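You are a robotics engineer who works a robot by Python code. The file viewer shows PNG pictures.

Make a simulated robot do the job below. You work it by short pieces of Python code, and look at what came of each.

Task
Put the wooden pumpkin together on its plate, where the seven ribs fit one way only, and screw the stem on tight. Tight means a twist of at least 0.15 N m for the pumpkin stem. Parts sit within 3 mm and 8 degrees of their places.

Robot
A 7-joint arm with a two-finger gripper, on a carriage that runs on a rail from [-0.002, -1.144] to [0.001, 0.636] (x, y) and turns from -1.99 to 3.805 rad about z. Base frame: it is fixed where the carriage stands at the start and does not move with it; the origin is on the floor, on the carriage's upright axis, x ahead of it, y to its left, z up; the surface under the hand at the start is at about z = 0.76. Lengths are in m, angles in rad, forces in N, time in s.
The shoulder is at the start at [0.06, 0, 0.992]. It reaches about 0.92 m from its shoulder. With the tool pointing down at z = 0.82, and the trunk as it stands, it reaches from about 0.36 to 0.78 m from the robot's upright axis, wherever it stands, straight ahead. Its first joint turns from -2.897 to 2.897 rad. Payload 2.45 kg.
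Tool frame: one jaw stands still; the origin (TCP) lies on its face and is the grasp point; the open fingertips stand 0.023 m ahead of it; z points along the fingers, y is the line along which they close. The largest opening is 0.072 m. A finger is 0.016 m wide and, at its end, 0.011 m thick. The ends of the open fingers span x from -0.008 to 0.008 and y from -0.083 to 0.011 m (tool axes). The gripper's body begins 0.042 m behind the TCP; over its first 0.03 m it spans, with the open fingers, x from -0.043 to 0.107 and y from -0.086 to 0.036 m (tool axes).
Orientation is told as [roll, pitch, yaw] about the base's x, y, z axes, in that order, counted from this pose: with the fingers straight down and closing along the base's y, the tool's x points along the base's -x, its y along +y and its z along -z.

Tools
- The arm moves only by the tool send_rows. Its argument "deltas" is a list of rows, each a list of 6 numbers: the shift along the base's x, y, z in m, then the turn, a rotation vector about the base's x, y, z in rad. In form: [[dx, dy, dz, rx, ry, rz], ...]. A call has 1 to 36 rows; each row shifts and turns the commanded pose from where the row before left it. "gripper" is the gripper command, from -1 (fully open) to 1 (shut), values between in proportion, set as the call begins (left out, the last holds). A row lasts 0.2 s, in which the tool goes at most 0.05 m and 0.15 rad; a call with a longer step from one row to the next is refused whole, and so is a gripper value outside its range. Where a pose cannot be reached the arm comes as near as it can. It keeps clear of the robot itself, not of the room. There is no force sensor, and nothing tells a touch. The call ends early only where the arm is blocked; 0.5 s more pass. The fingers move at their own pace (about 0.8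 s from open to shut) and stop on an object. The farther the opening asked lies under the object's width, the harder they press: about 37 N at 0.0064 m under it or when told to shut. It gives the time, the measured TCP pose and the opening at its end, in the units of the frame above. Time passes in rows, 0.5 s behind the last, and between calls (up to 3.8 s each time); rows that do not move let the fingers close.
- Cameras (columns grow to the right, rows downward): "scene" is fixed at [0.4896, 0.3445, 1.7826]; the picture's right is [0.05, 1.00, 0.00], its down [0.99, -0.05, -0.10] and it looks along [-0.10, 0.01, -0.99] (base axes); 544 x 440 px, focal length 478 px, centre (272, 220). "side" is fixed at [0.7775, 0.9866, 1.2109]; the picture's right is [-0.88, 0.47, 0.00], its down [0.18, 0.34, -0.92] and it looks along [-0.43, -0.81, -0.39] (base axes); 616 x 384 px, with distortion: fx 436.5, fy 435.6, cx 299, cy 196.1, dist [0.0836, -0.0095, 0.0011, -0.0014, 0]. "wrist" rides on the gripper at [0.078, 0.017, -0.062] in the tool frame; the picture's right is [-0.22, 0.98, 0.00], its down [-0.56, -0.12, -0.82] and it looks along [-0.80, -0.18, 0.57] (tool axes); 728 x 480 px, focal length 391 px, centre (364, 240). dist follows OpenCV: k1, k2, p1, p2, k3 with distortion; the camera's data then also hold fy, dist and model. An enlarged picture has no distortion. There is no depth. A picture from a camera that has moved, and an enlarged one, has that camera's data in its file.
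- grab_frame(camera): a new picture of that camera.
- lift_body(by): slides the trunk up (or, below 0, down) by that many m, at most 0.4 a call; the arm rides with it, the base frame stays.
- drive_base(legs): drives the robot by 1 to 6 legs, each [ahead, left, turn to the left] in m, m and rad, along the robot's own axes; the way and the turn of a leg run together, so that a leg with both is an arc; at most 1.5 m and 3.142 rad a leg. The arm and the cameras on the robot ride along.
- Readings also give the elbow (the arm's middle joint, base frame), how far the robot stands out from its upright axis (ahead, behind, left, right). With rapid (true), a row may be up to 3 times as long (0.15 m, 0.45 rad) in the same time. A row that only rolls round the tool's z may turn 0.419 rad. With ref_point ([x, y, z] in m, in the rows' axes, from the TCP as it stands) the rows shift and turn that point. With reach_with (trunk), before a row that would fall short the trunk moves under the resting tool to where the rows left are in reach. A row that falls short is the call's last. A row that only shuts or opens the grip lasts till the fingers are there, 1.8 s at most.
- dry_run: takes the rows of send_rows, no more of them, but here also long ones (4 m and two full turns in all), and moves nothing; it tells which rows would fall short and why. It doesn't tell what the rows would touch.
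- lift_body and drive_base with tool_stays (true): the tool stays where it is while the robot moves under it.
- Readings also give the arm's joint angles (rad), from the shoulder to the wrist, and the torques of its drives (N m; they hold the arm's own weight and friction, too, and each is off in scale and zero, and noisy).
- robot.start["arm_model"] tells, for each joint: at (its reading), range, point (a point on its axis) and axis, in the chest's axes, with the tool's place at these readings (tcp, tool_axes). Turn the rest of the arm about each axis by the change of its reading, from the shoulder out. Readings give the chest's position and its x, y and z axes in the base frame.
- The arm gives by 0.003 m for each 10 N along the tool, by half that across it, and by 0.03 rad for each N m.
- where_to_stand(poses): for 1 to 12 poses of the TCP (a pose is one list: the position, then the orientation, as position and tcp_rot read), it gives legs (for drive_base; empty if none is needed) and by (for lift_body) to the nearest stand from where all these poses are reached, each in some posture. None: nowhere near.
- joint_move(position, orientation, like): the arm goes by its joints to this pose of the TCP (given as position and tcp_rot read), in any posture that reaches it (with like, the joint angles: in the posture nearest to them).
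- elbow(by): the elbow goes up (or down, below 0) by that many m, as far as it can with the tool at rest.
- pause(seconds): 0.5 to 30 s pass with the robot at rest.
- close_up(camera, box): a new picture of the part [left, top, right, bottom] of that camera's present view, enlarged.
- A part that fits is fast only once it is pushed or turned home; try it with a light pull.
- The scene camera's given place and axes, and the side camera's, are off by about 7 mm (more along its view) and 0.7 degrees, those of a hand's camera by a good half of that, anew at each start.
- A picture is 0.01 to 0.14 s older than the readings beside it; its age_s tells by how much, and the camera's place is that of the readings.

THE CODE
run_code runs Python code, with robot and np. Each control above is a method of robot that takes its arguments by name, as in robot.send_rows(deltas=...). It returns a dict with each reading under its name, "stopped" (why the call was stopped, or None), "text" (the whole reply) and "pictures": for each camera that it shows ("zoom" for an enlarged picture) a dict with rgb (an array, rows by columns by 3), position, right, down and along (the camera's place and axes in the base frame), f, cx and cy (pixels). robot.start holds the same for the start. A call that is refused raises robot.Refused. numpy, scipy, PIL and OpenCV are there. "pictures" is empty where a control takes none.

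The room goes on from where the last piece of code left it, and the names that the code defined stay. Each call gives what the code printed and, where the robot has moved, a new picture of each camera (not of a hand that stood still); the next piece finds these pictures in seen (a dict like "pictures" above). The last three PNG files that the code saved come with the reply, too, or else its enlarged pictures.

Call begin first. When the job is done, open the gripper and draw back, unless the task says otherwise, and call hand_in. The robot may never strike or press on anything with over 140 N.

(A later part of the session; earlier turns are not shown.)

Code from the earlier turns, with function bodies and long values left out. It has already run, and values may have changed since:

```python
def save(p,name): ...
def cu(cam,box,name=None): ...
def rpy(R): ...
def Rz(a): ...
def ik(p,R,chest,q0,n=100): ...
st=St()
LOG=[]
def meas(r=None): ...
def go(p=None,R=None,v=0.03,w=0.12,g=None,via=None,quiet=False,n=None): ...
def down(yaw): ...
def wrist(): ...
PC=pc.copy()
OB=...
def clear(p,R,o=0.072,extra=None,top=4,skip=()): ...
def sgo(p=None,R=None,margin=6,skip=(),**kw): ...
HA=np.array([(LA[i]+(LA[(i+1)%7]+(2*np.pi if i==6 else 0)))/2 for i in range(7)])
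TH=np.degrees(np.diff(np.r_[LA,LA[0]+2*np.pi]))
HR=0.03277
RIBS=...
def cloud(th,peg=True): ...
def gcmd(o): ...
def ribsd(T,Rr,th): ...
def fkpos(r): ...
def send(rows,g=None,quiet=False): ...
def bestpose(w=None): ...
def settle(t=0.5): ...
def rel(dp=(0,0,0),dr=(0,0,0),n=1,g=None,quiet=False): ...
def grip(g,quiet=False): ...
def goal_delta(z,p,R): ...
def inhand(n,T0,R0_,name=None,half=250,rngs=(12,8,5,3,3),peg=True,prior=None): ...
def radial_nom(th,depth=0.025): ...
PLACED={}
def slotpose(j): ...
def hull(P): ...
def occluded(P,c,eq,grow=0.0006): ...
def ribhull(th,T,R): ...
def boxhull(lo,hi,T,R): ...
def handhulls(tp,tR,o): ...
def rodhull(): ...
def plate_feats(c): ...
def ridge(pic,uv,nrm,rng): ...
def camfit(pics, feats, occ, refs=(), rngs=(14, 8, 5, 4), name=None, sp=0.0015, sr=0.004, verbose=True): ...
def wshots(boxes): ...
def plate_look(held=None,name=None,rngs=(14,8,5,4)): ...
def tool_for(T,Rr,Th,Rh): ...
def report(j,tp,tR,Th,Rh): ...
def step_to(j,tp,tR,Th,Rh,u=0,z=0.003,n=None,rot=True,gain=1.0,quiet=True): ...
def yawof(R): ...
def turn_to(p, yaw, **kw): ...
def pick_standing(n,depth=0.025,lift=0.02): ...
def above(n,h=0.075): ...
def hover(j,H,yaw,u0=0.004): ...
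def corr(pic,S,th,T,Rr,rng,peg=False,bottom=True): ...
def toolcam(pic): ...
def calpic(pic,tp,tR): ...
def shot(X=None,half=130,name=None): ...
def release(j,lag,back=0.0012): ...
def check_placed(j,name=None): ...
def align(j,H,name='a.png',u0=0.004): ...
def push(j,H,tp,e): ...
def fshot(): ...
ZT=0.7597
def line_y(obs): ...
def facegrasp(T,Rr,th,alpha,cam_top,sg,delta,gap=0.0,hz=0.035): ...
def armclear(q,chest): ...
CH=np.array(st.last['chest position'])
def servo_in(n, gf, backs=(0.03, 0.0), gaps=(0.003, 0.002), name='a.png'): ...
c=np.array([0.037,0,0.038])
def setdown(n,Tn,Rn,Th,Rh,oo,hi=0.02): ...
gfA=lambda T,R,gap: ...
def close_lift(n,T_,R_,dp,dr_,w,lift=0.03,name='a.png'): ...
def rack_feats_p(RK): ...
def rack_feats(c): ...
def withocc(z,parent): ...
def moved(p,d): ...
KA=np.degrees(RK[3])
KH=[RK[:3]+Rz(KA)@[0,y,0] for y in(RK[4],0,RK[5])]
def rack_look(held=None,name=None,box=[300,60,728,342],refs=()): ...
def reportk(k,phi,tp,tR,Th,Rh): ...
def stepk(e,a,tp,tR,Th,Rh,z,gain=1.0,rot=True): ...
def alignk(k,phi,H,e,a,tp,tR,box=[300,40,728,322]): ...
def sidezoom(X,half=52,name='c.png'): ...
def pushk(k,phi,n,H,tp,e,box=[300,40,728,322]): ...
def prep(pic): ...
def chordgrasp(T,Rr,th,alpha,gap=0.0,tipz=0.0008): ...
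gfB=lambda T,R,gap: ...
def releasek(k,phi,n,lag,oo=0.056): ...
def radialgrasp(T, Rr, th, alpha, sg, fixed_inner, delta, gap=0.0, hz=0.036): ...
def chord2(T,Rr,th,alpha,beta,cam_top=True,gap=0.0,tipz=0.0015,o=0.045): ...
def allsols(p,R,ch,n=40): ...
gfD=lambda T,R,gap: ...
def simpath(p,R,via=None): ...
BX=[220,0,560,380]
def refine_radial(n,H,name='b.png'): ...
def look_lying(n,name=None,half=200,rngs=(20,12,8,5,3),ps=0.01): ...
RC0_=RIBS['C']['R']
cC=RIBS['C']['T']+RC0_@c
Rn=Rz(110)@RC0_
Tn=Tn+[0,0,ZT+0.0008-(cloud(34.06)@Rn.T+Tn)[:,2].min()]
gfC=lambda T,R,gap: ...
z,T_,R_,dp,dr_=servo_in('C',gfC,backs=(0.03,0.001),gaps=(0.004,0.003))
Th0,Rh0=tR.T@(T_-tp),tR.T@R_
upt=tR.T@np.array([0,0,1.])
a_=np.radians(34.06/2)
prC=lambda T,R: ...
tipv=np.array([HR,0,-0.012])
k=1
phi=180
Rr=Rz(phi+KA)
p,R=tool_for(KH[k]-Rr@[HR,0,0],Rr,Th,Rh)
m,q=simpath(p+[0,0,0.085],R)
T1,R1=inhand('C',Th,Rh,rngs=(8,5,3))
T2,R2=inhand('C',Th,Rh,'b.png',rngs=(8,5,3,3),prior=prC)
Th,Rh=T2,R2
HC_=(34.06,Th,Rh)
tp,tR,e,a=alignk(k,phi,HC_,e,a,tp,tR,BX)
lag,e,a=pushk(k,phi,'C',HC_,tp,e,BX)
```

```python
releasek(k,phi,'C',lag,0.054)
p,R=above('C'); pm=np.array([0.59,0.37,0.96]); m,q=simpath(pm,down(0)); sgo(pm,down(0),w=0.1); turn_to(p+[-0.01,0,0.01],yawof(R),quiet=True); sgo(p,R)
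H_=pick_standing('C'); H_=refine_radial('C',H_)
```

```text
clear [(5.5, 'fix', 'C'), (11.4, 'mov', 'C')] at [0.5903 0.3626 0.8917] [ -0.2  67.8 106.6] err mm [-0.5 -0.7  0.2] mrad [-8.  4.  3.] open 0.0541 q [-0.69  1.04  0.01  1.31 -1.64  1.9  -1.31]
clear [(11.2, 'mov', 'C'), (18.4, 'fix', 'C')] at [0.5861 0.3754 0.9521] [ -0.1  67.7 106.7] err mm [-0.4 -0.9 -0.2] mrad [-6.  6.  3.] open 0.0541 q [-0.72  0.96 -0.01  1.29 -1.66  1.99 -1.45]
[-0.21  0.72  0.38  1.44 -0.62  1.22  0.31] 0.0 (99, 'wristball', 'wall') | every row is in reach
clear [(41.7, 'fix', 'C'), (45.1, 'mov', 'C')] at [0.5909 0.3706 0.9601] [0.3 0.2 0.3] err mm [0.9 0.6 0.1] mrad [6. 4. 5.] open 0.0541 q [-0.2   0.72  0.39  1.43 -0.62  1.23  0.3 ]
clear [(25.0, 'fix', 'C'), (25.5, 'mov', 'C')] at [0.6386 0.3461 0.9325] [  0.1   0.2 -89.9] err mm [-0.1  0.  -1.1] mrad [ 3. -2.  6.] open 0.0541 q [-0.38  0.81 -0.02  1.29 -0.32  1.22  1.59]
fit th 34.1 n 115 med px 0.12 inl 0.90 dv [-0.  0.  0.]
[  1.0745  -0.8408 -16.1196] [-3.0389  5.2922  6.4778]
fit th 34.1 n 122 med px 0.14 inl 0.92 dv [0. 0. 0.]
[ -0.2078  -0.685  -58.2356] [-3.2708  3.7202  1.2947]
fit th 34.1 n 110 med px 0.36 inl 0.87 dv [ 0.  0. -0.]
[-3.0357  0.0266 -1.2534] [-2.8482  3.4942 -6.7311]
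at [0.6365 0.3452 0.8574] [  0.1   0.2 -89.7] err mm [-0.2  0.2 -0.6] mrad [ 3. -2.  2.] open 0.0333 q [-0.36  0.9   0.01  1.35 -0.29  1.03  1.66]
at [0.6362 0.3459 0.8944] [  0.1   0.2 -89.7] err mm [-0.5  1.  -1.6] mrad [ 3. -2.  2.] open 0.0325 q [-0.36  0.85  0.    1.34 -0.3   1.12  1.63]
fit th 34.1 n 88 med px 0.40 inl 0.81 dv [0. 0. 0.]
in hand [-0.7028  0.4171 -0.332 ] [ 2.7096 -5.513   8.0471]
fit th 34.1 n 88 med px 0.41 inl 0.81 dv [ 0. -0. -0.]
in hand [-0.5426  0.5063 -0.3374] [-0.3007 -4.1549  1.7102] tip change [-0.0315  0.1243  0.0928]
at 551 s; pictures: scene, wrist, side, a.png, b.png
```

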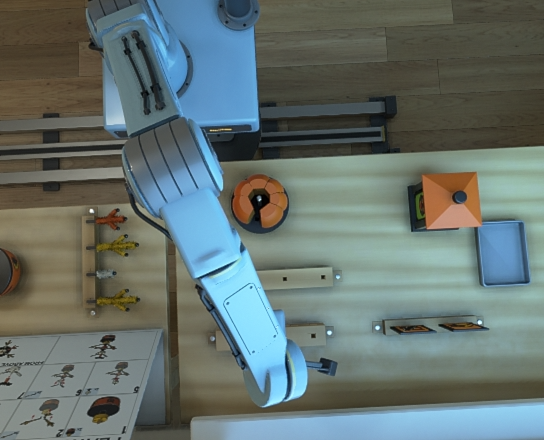

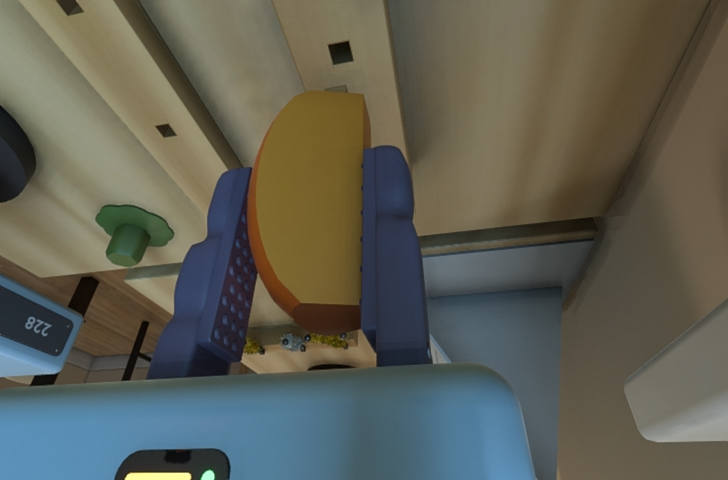

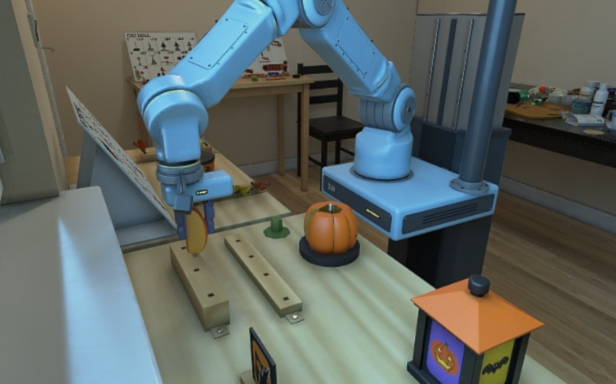

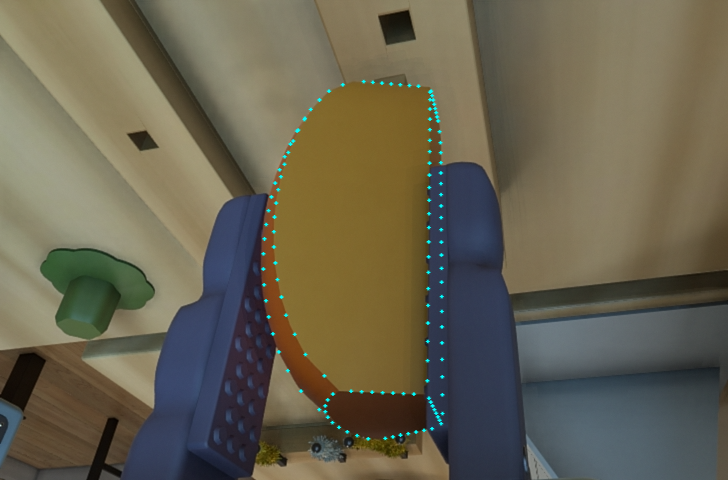

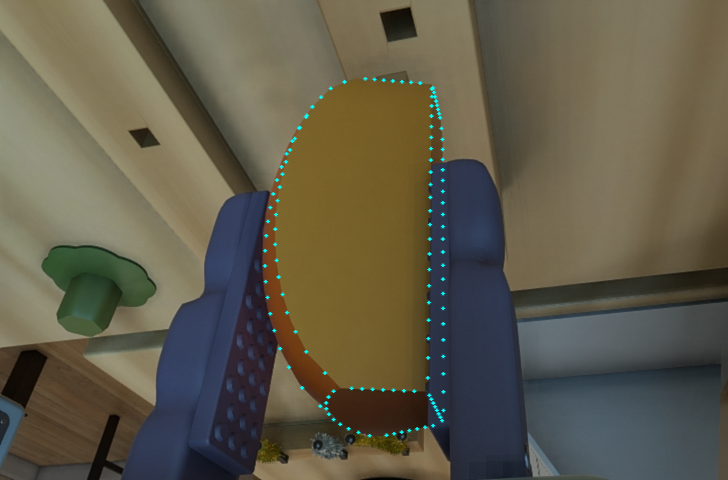

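```python
j=2; hover(j,H_,np.degrees(HA[j])+90,u0=0.006); H_=refine_radial('C',H_); th,Th,Rh=H_
tp,tR=plate_look(H_); e,a=report(j,tp,tR,Th,Rh)
step_to(j,tp,tR,Th,Rh,0.006,0.07); tp,tR=plate_look(H_); e,a=report(j,tp,tR,Th,Rh); assert abs(e[1])<0.0012
step_to(j,tp,tR,Th,Rh,0.006,0.042,rot=False); tp,tR=plate_look(H_); e,a=report(j,tp,tR,Th,Rh); assert abs(e[1])<0.0012
step_to(j,tp,tR,Th,Rh,0.004,0.015,rot=False); tp,tR=plate_look(H_); e,a=report(j,tp,tR,Th,Rh)
step_to(j,tp,tR,Th,Rh,0.003,0.003,rot=False); tp,tR=plate_look(H_); e,a=report(j,tp,tR,Th,Rh)
step_to(j,tp,tR,Th,Rh,0.0003,0.003,rot=False); tp,tR=plate_look(H_,'a.png'); e,a=report(j,tp,tR,Th,Rh)
sidezoom(PC+[0,0,0.05],60,'c.png');
```

```text
clear [(10.3, 'held', 'p1'), (10.3, 'held', 'p3')] at [0.3787 0.3241 0.9307] [ 0.   0.4 75.4] err mm [ 0.2 -0.   0. ] mrad [-3.  1. -1.] open 0.0325 q [ 0.    0.41  0.69  2.23 -0.63  0.74 -0.5 ]
fit th 34.1 n 92 med px 0.45 inl 0.78 dv [-0. -0.  0.]
in hand [-0.4988  0.6441 -0.513 ] [-0.5111 -8.4053  1.9479] tip change [ 0.0005  0.1404 -0.1689]
cam n [  5   0 114] med 0.27 inl 1.00 dx [ 0.6 -0.1 -0.8 -0.7 -0.4  2.9] sd [0.3 0.4 0.4 3.4 2.3 3.3]
peg tip off hole (u,t,z) mm [ 6.76 -0.23 87.59] tilt mrad [2.2 1.2 1.8]
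cam n [  3   0 113] med 0.23 inl 1.00 dx [ 0.7 -0.2 -0.6 -0.1  0.   3. ] sd [0.2 0.3 0.3 3.4 2.6 3.3]
peg tip off hole (u,t,z) mm [ 5.77 -0.15 70.85] tilt mrad [2.5 2.5 1.1]
cam n [  3   0 104] med 0.26 inl 1.00 dx [ 0.4 -0.6  0.3  1.4  0.4  1.1] sd [0.1 0.2 0.2 3.1 2.8 3.5]
peg tip off hole (u,t,z) mm [ 6.25  0.31 42.76] tilt mrad [ 3.3  2.8 -1. ]
cam n [ 4  0 93] med 0.36 inl 1.00 dx [-0.5 -0.2 -2.9 -0.1 -2.   0.6] sd [0.1 0.2 0.2 2.6 2.9 3.7]
peg tip off hole (u,t,z) mm [ 3.49  0.15 14.85] tilt mrad [-3.7  1.8  0.3]
cam n [ 5  0 93] med 0.46 inl 1.00 dx [ 0.   0.1  0.  -1.4 -4.7  0.4] sd [0.1 0.2 0.1 2.6 2.7 3.7]
peg tip off hole (u,t,z) mm [ 3.49  0.47 10.6 ] tilt mrad [ 0.8 -2.1  0.7]
cam n [ 5  0 92] med 0.40 inl 1.00 dx [ 0.8 -0.2  2.  -1.1 -3.2  0.3] sd [0.1 0.2 0.1 2.5 2.8 3.7]
peg tip off hole (u,t,z) mm [ 3.14  0.56 10.62] tilt mrad [ 4.2 -1.1 -0.5]
at 566 s; pictures: scene, wrist, side, b.png, a.png, c.png
```

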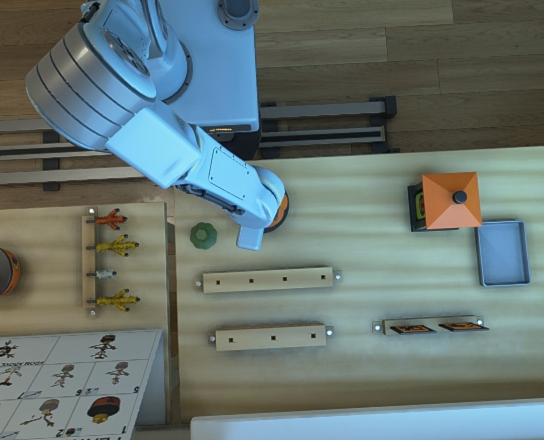

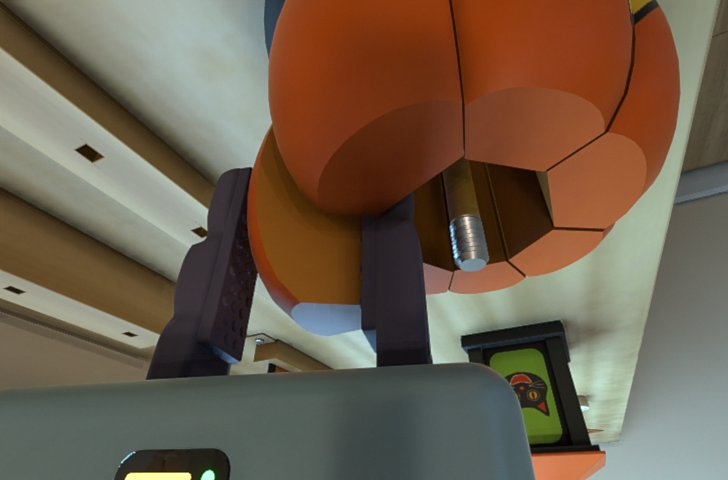

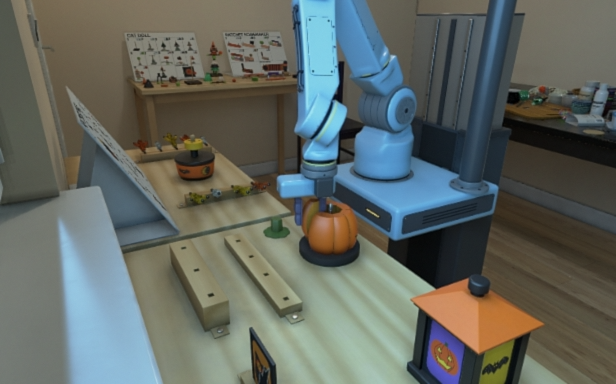

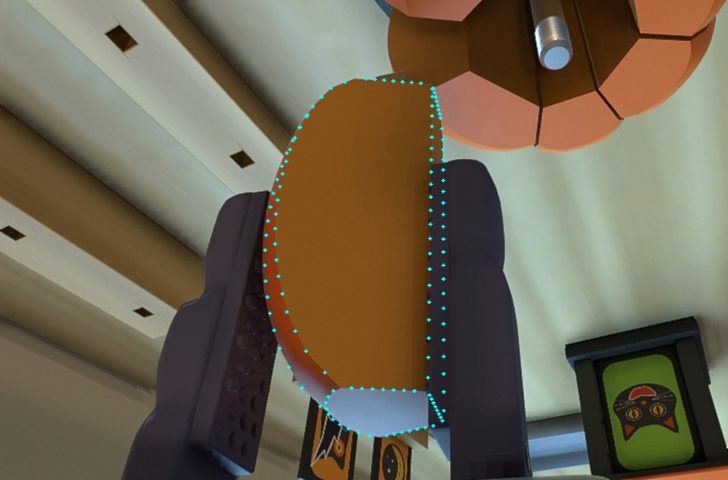

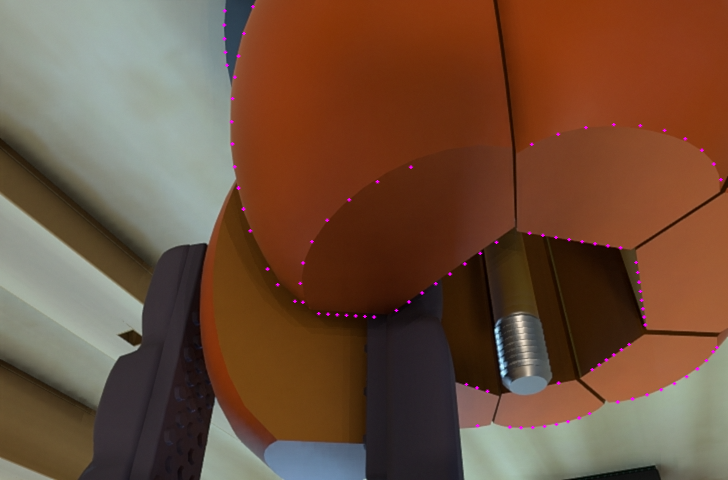

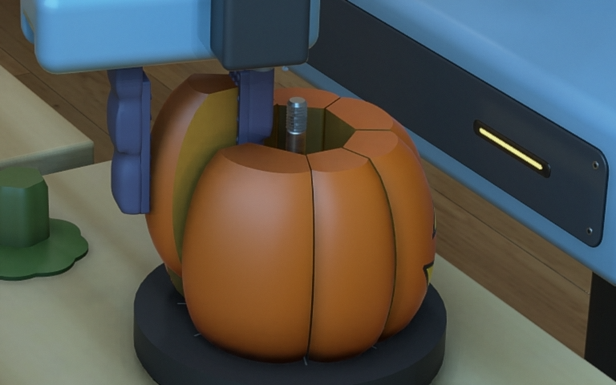

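```python
for l in LOG[-7:]: print(l[0],((l[2]-l[0])*1e3).round(1),np.round(l[4],2),l[5])
print(st.last['text'])
```

```text
[0.3785 0.3241 0.965 ] [-1.1 -0.2  0.7] [ 0.06  0.34  0.75  2.19 -0.57  0.85 -0.61] [0.18, -13.86, 2.63, -5.6, -0.11, -0.2, 0.1]
[0.3785 0.3241 0.9307] [ 0.2 -0.   0. ] [ 0.    0.41  0.69  2.23 -0.63  0.74 -0.5 ] [-0.46, -15.09, 2.33, -5.07, -0.17, -0.08, 0.09]
[0.3779 0.3245 0.9131] [-0.1  0.1  1.4] [-0.03  0.44  0.65  2.25 -0.66  0.69 -0.44] [0.37, -16.02, 2.9, -4.39, -0.01, -0.23, 0.06]
[0.3781 0.3247 0.8848] [0.8 0.4 0.6] [-0.09  0.5   0.58  2.27 -0.72  0.6  -0.35] [-0.33, -17.14, 2.71, -3.83, -0.11, -0.29, 0.15]
[0.3761 0.3251 0.8573] [ 1.9 -0.1 20.9] [-0.11  0.52  0.56  2.28 -0.74  0.56 -0.31] [-4.59, 5.43, 0.66, 6.39, 0.32, -0.59, 0.04]
[0.3764 0.325  0.8538] [-0.4  0.6 -0.9] [-0.15  0.57  0.52  2.29 -0.82  0.52 -0.21] [-1.13, -9.39, 0.93, -0.91, -0.18, -0.39, 0.13]
[0.373  0.3256 0.8459] [2.1 0.2 7. ] [-0.16  0.57  0.52  2.29 -0.82  0.51 -0.2 ] [-2.87, 0.07, 1.73, 5.03, 0.52, -0.25, 0.09]
time_s: 566.4
position: [0.3755, 0.3262, 0.8528]
tcp_rot: [0.003, 0.002, 1.317]
opening: 0.0325
joint angles: [-0.155, 0.571, 0.517, 2.29, -0.817, 0.51, -0.204]
joint torques: [-2.76, -1.15, 1.79, 5.23, 0.49, -0.1, 0.1]
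elbow: [0.3003, 0.1816, 1.3147]
trunk travel left (down, up): [-0.475, 0.115]
robot x, y, heading: [-0.0, 0.1261, 0.0]
stands out: [0.457, 0.228, 0.723, 1.477]
chest position: [-0.0014, 0.1229, 0.9914]
chest axes: [[1.0, -0.0001, 0.0009], [0.0001, 1.0, 0.001], [-0.0009, -0.001, 1.0]]
at 566 s; pictures: none, as the robot has not moved
```

```python
st.K=0
rel([0,0,0.0165],n=3); print(st.last['joint torques'])
tp,tR=plate_look(H_,'a.png'); e,a=report(j,tp,tR,Th,Rh); print(st.last['joint torques'],tp,st.p)
sidezoom(PC+[0,0,0.05],60,'c.png'); cu('wrist',[230,130,590,380],'b.png');
```

```text
at [0.3729 0.3257 0.853 ] [ 0.2  0.7 75.5] err mm [ -1.   -0.  -12.2] mrad [-7.  6.  1.] open 0.0325 q [-0.16  0.56  0.52  2.3  -0.81  0.52 -0.21]
[-0.81, -17.3, 2.74, -2.98, -0.12, -0.21, 0.13]
cam n [ 4  0 90] med 0.49 inl 0.99 dx [-0.1  1.2  0.8 -6.2 -7.3  0.1] sd [0.1 0.2 0.2 2.7 3.  3.5]
peg tip off hole (u,t,z) mm [ 0.04  0.49 11.53] tilt mrad [-7.1 -4.1  0.3]
[-0.14, -18.01, 2.51, -3.59, -0.12, -0.17, 0.13] [0.3729 0.3269 0.854 ] [0.3739 0.3257 0.8652]
at 568 s; pictures: scene, wrist, side, a.png, c.png, b.png
```

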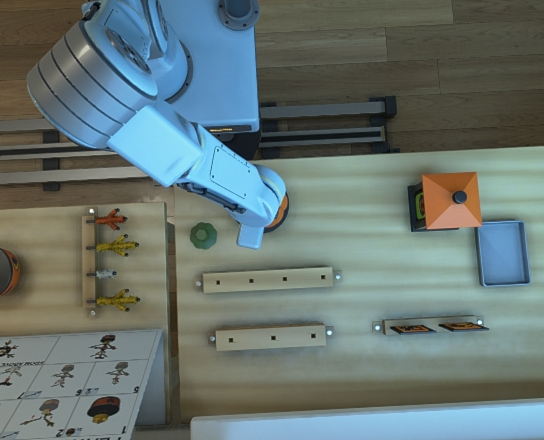

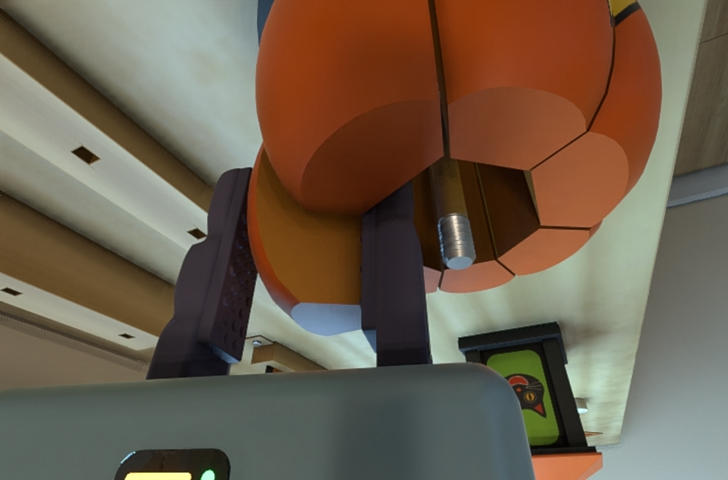

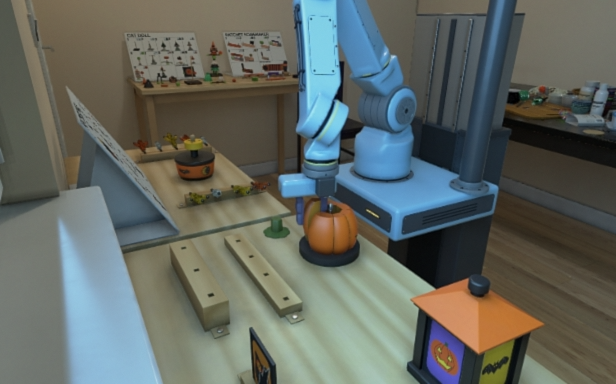

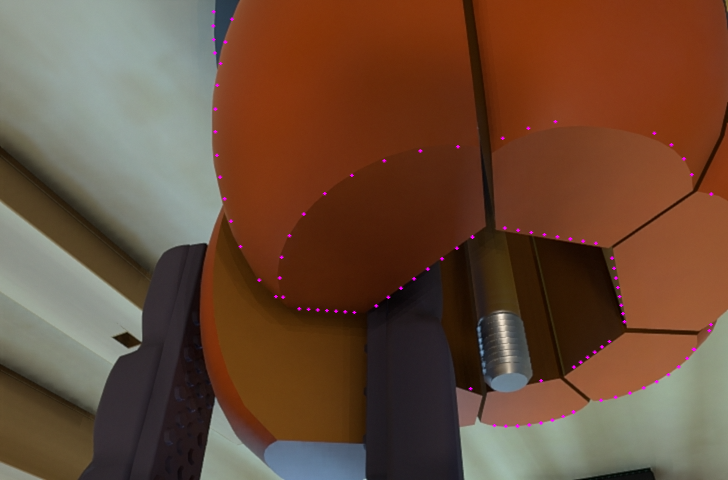

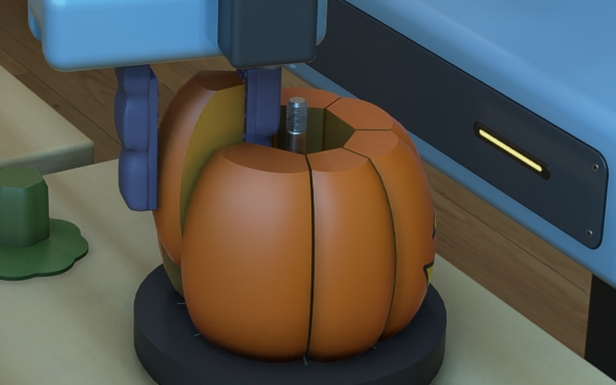

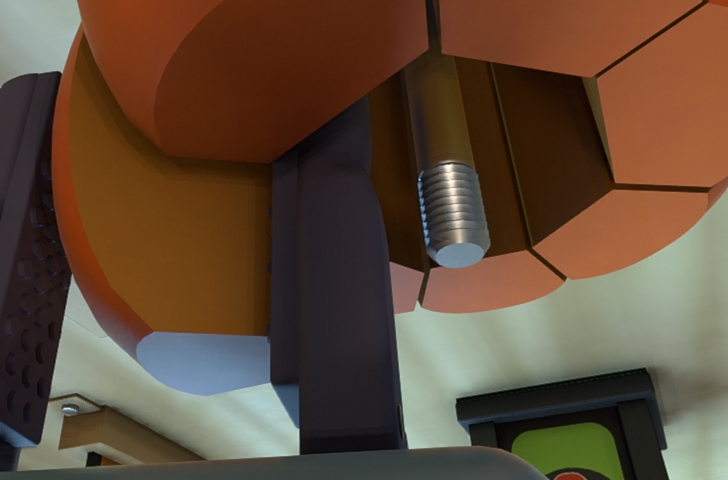

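```python
st.p=0.5*(tp+meas()[0]); st.K=0
Rs=Rz(np.degrees(HA[j])); dr_=Rs@np.array([0.004,-0.016,0]); tip=tp+tR@(Th+Rh@tipv)
rel(-np.cross(dr_,tip-tp),dr_,n=2,quiet=True); tp,tR=plate_look(H_); e,a=report(j,tp,tR,Th,Rh); off=st.p[2]-tp[2]; print(st.last['joint torques'])
for it in range(3):
    dz=min(0.003,e[2]-0.0025); lat=Rs@np.r_[-e[:2]*0.6,0] if np.abs(e[:2]).max()>0.0004 else np.zeros(3)
    rel(lat+[0,0,-dz],n=1,quiet=True); tp,tR=plate_look(H_); lag=st.p[2]-tp[2]-off; print('lag %.1f'%(lag*1e3),st.last['joint torques'][1],end=' '); e,a=report(j,tp,tR,Th,Rh)
    if lag<-0.002: break
```

```text
cam n [ 3  0 94] med 0.53 inl 0.97 dx [-0.3  1.1  0.2 -2.9 -4.5 -0.1] sd [0.1 0.2 0.2 2.9 3.3 3.7]
peg tip off hole (u,t,z) mm [-0.61  0.69 11.76] tilt mrad [ -2.2 -14.2  -0.7]
[0.15, -16.97, 2.38, -3.25, -0.15, -0.2, 0.07]
cam n [ 4  0 83] med 0.41 inl 0.97 dx [ 0.2  0.5  0.4  1.3 -0.7 -1.8] sd [0.1 0.3 0.2 2.7 3.1 3.7]
lag 0.6 -17.42 peg tip off hole (u,t,z) mm [ 0.32 -0.94  8.17] tilt mrad [  1.2 -10.6  -1.7]
cam n [ 4  0 92] med 0.54 inl 0.96 dx [-0.9  1.  -0.4 -1.5 -5.3 -0. ] sd [0.1 0.2 0.2 2.8 3.3 3.8]
lag 0.7 -17.68 peg tip off hole (u,t,z) mm [-0.17  0.7   5.09] tilt mrad [ -0.1 -15.4   0.3]
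cam n [ 4  0 92] med 0.52 inl 0.96 dx [-0.8  1.5  0.4 -0.8 -4.  -0.7] sd [0.1 0.2 0.2 2.7 3.3 3.8]
lag 0.7 -17.82 peg tip off hole (u,t,z) mm [-0.23  0.81  2.48] tilt mrad [  0.8 -14.5  -1.2]
at 572 s; pictures: scene, wrist, side, 1180_zoom.png, 1184_zoom.png, 1188_zoom.png
```

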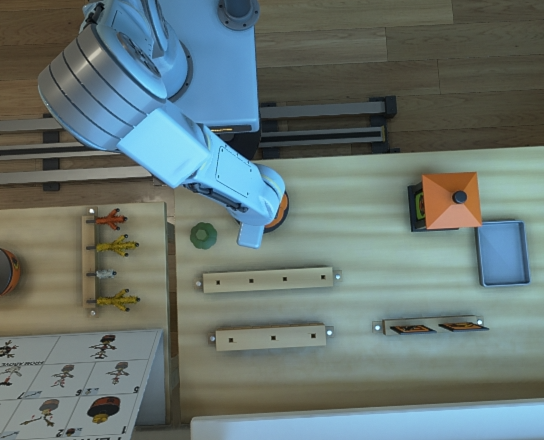

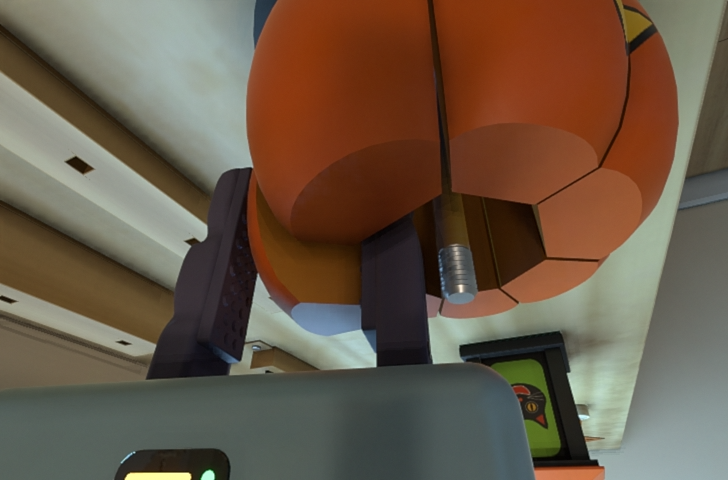

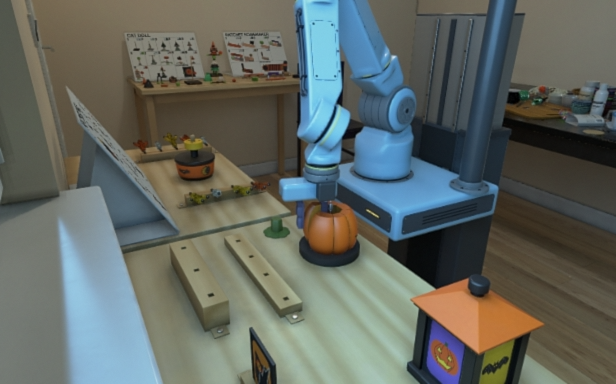

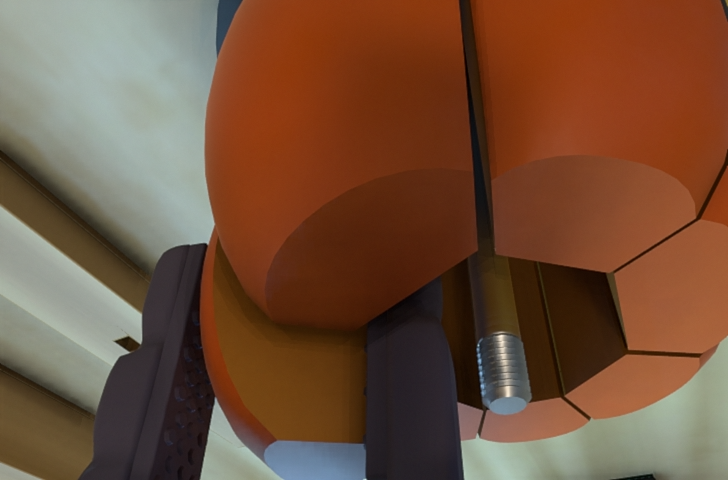

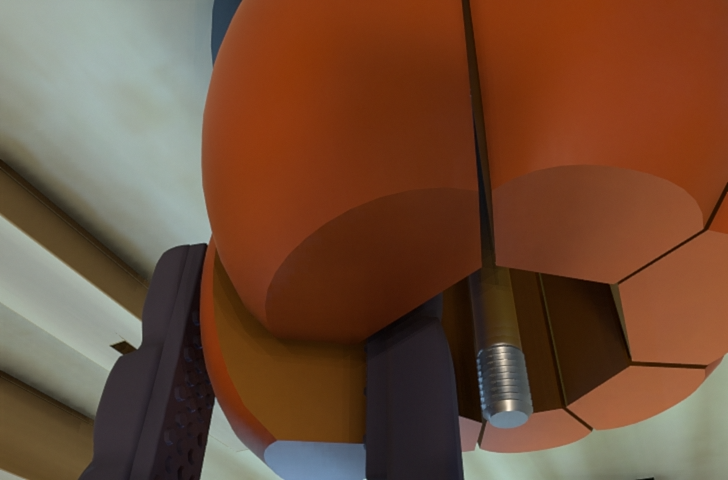

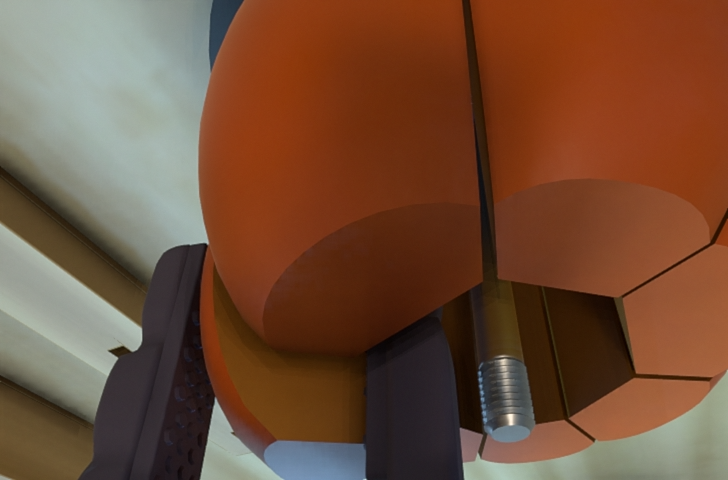

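```python
for dz in(0.003,0.003,0.003,0.003,0.002,0.0015):
    rel([0,0,-dz],n=1,quiet=True); tp,tR=plate_look(H_,'a.png'); lag=st.p[2]-tp[2]-off; print('lag %.1f'%(lag*1e3),st.last['joint torques'][1],end=' '); e,a=report(j,tp,tR,Th,Rh)
    if lag<-0.002: break
sidezoom(PC+[0,0,0.045],60,'c.png');
```

```text
cam n [ 1  0 86] med 0.52 inl 0.99 dx [-0.2  1.8 -0.7  0.1 -1.3 -0.9] sd [0.1 0.2 0.2 2.8 3.4 3.8]
lag 1.0 -18.19 peg tip off hole (u,t,z) mm [-0.7   1.04 -0.88] tilt mrad [  0.3 -11.   -1.2]
cam n [ 0  0 80] med 0.48 inl 1.00 dx [-0.6  1.8 -0.4  0.3 -1.4 -0.4] sd [0.1 0.2 0.2 3.1 3.3 3.8]
lag 0.9 -17.16 peg tip off hole (u,t,z) mm [-0.85  1.7  -3.78] tilt mrad [  4.8 -10.6  -0.3]
cam n [ 4  0 77] med 0.54 inl 0.95 dx [-0.5  1.1 -0.2 -2.8 -4.2 -0.6] sd [0.1 0.3 0.2 3.  3.2 3.8]
lag 0.4 -18.13 peg tip off hole (u,t,z) mm [-0.29  0.67 -6.23] tilt mrad [  0.3 -14.    0.5]
cam n [ 4  0 71] med 0.50 inl 1.00 dx [ 0.5  0.6  0.3 -3.9 -5.4 -0.6] sd [0.2 0.2 0.2 3.  2.9 3.8]
lag -0.2 -17.41 peg tip off hole (u,t,z) mm [ 0.16 -0.04 -8.63] tilt mrad [  2.7 -16.1   1.5]
cam n [ 4  0 64] med 0.44 inl 1.00 dx [ 0.1  0.8  0.4 -3.  -5.2 -0.4] sd [0.2 0.3 0.2 3.1 3.  3.8]
lag -0.2 -18.46 peg tip off hole (u,t,z) mm [  0.14  -0.19 -10.63] tilt mrad [ -0.4 -15.9  -0.6]
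cam n [ 2  0 66] med 0.51 inl 0.94 dx [-0.4  1.3 -0.2 -1.  -0.8 -1. ] sd [0.2 0.3 0.2 3.2 3.3 3.8]
lag 0.3 -17.93 peg tip off hole (u,t,z) mm [ -0.91   0.96 -12.7 ] tilt mrad [ -0.9 -10.2  -1.5]
at 578 s; pictures: scene, wrist, side, a.png, c.png
```

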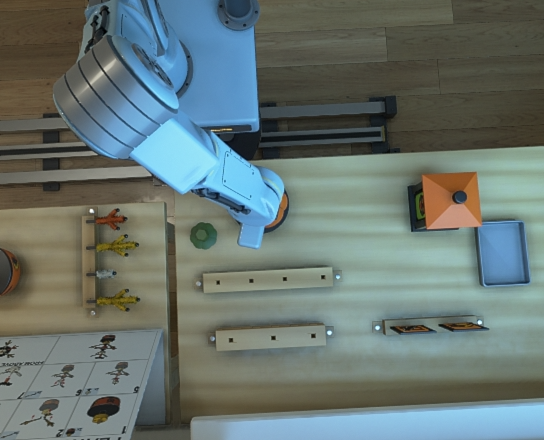

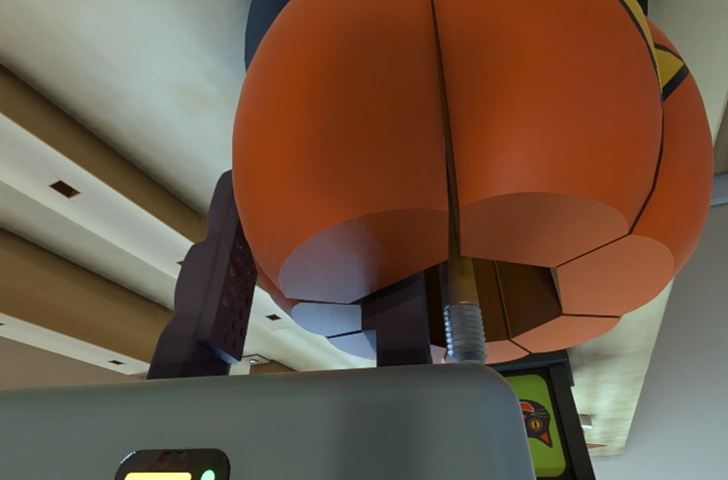

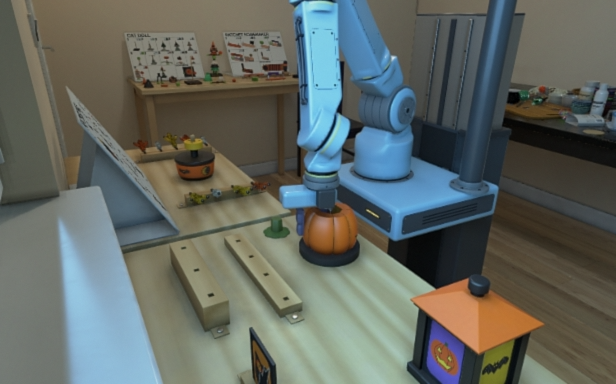

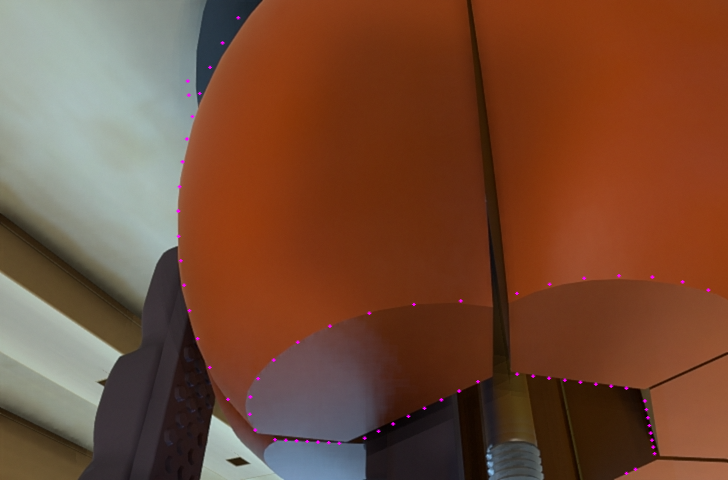

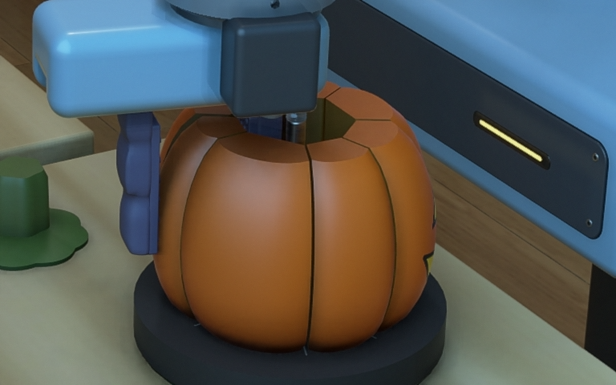

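```python
rel([0,0,-0.0025],n=1,quiet=True); settle(); print(st.last['position'],st.last['joint torques'][1]); rel([0,0,0.0022],quiet=True)
grip(gcmd(0.05),quiet=True); rel(-Rs[:,0]*0.0022,quiet=True); PLACED[2]=(PC+Rs@[-0.0002,0,0],Rs)
for dz in(0.005,0.01,0.02):
    rel([0,0,dz],n=int(dz/0.005)); print(st.last['joint torques'][1])
cu('wrist',[110,0,610,330],'a.png'); sidezoom(PC+[0,0,0.045],60,'c.png');
```

```text
[0.3715, 0.327, 0.8296] -15.2
at [0.3701 0.3267 0.8342] [-0.6  0.5 75.6] err mm [0.1 0.1 0.2] mrad [-6.  8.  2.] open 0.0501 q [-0.24  0.59  0.43  2.32 -0.86  0.43 -0.1 ]
-17.94
at [0.3693 0.3265 0.8442] [-0.7  0.5 75.6] err mm [-0.7 -0.2  0.3] mrad [-6.  6.  2.] open 0.0501 q [-0.21  0.57  0.47  2.31 -0.84  0.46 -0.14]
-17.42
at [0.3701 0.3265 0.8639] [-0.7  0.5 75.5] err mm [ 0.1 -0.2 -0. ] mrad [-6.  6.  1.] open 0.0501 q [-0.16  0.53  0.53  2.31 -0.8   0.52 -0.21]
-16.28
at 583 s; pictures: scene, wrist, side, a.png, c.png
```

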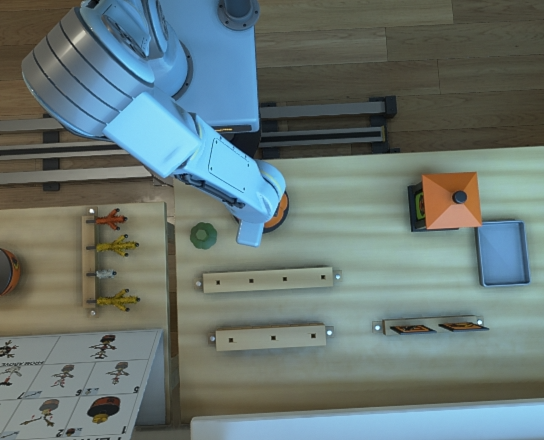

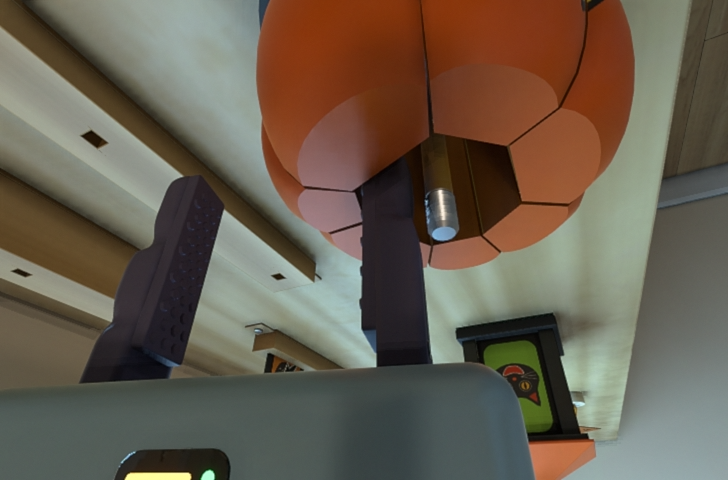

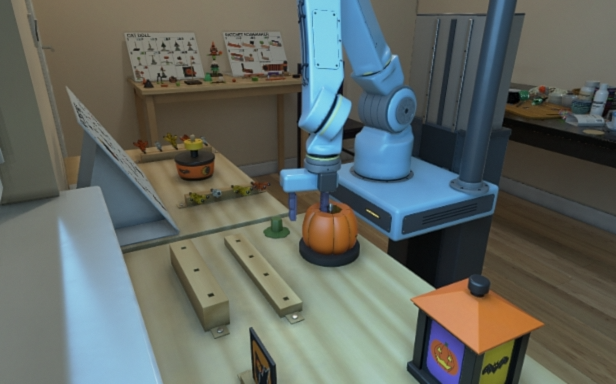

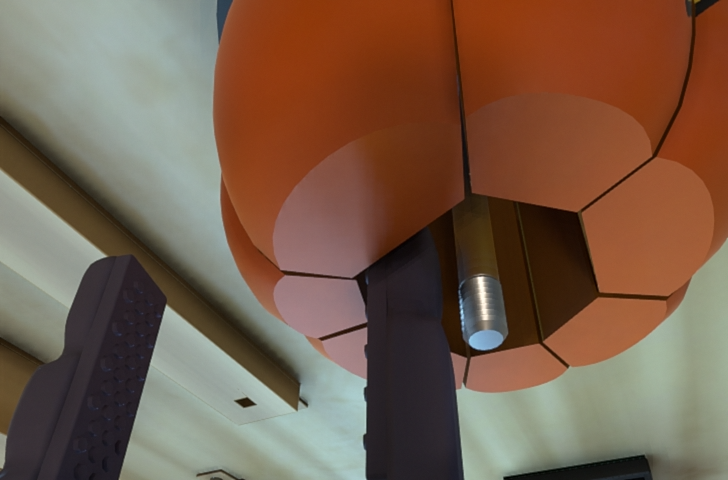

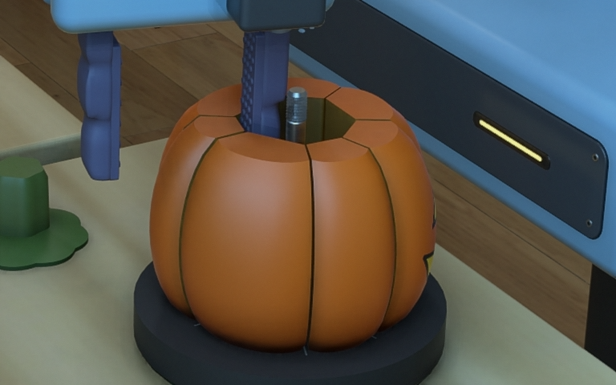

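```python
rel([0,0,0.04],n=4); st.K=0.4; st.held=None; OB['p2']=ribsd(*PLACED[2],TH[2]); st.p=0.5*(st.p+meas()[0])
PT_=PC+[0,0,0.07]; FV=[]
sgo([0.365,0.30,0.935],down(75),quiet=True); settle(); FV.append(shot(PT_,190,'a.png'))
S0_=np.array([0.4116,0.2065,0.778]); SV=[]
turn_to([0.44,0.17,0.86],90); settle(); SV.append(shot(S0_,110))
turn_to([0.46,0.22,0.87],170); settle(); SV.append(shot(S0_,110,'b.png'))
turn_to([0.42,0.34,0.935],170,quiet=True); settle(); FV.append(shot(PT_,190))
turn_to([0.37,0.38,0.935],40,quiet=True); turn_to([0.37,0.37,0.935],-90,quiet=True); settle(); FV.append(shot(PT_,190))
turn_to([0.44,0.24,0.935],-90,quiet=True); turn_to([0.44,0.235,0.885],-90); settle(); SV.append(shot(S0_,110,'c.png'))
```

```text
at [0.3698 0.3263 0.9043] [-0.7  0.5 75.5] err mm [-0.2 -0.3  0.3] mrad [-6.  6.  1.] open 0.0501 q [-0.07  0.45  0.64  2.28 -0.7   0.65 -0.36]
clear [(25.1, 'fix', 'p1'), (34.9, 'fix', 'p2')] at [0.44   0.1697 0.8601] [ 0.6  0.4 90. ] err mm [-0.  -0.3  0.1] mrad [-7. 10.  0.] open 0.0501 q [ 0.33  0.57  0.57  2.26 -0.83  0.57 -0.93]
clear [(36.8, 'mov', 'p2'), (40.9, 'fix', 'stem')] at [0.4599 0.2189 0.8703] [  0.2   0.4 170.2] err mm [-0.1 -1.1  0.3] mrad [-4. -6.  4.] open 0.0501 q [ 0.41  0.7   0.86  2.17 -1.11  0.79 -2.09]
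clear [(25.0, 'mov', 'p1'), (35.6, 'mov', 'p0')] at [0.4395 0.2347 0.8853] [  0.5   0.4 -89.6] err mm [-0.5 -0.3  0.3] mrad [ 7. -8.  7.] open 0.0501 q [-0.33  0.46 -0.06  2.22 -0.06  0.53  1.65]
at 606 s; pictures: scene, wrist, side, a.png, b.png, c.png
```

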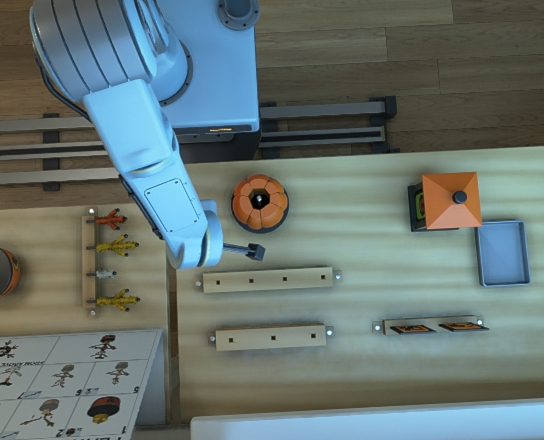

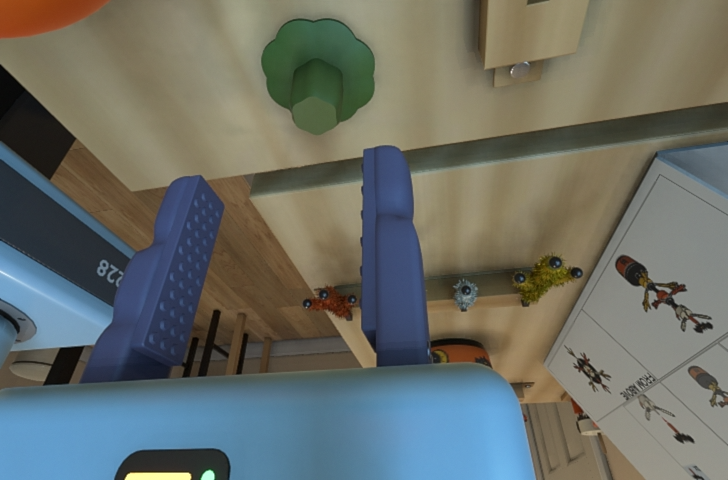

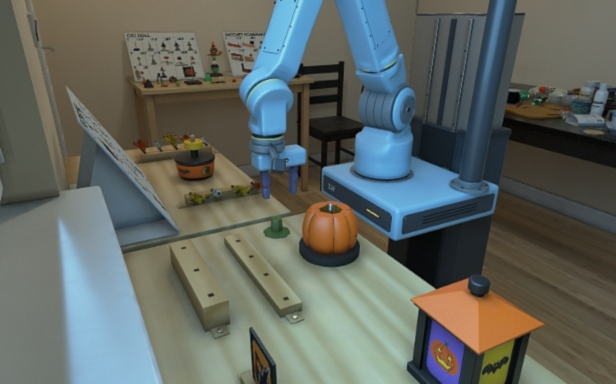

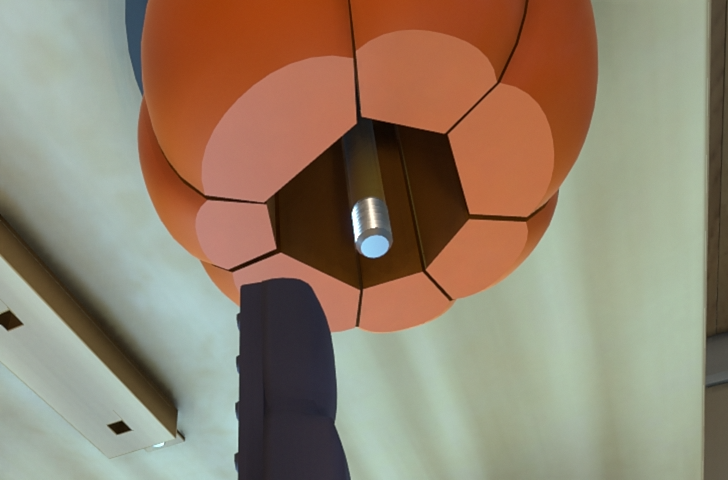

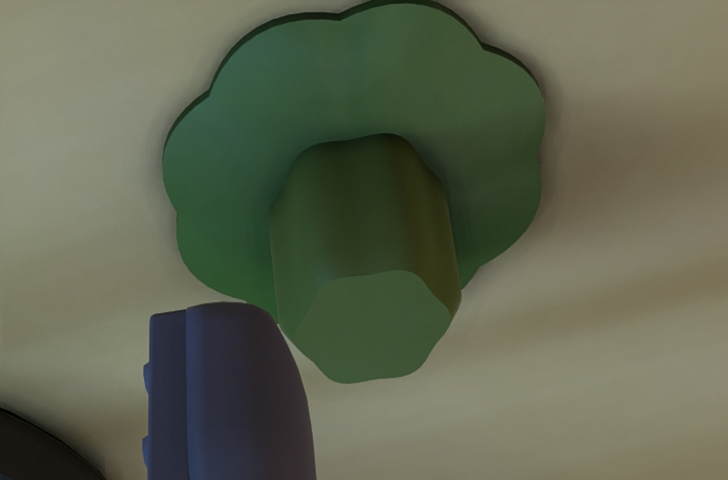

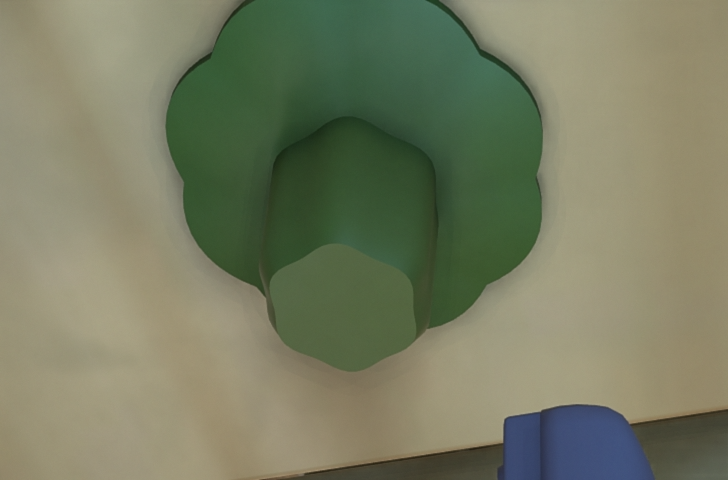

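```python
import inspect
print([s['rgb'].shape for s in SV],[ (s['tp'].round(4), round(yawof(s['tR']),1)) for s in SV])
for i,s in enumerate(SV): save(s,f's{i}.png')
```

```text
[(480, 728, 3), (480, 728, 3), (480, 728, 3)] [(array([0.4401, 0.1699, 0.86  ]), np.float64(90.0)), (array([0.4601, 0.2193, 0.8701]), np.float64(170.0)), (array([0.4398, 0.2347, 0.8849]), np.float64(-89.6))]
at 606 s; pictures: s0.png, s1.png, s2.png
```

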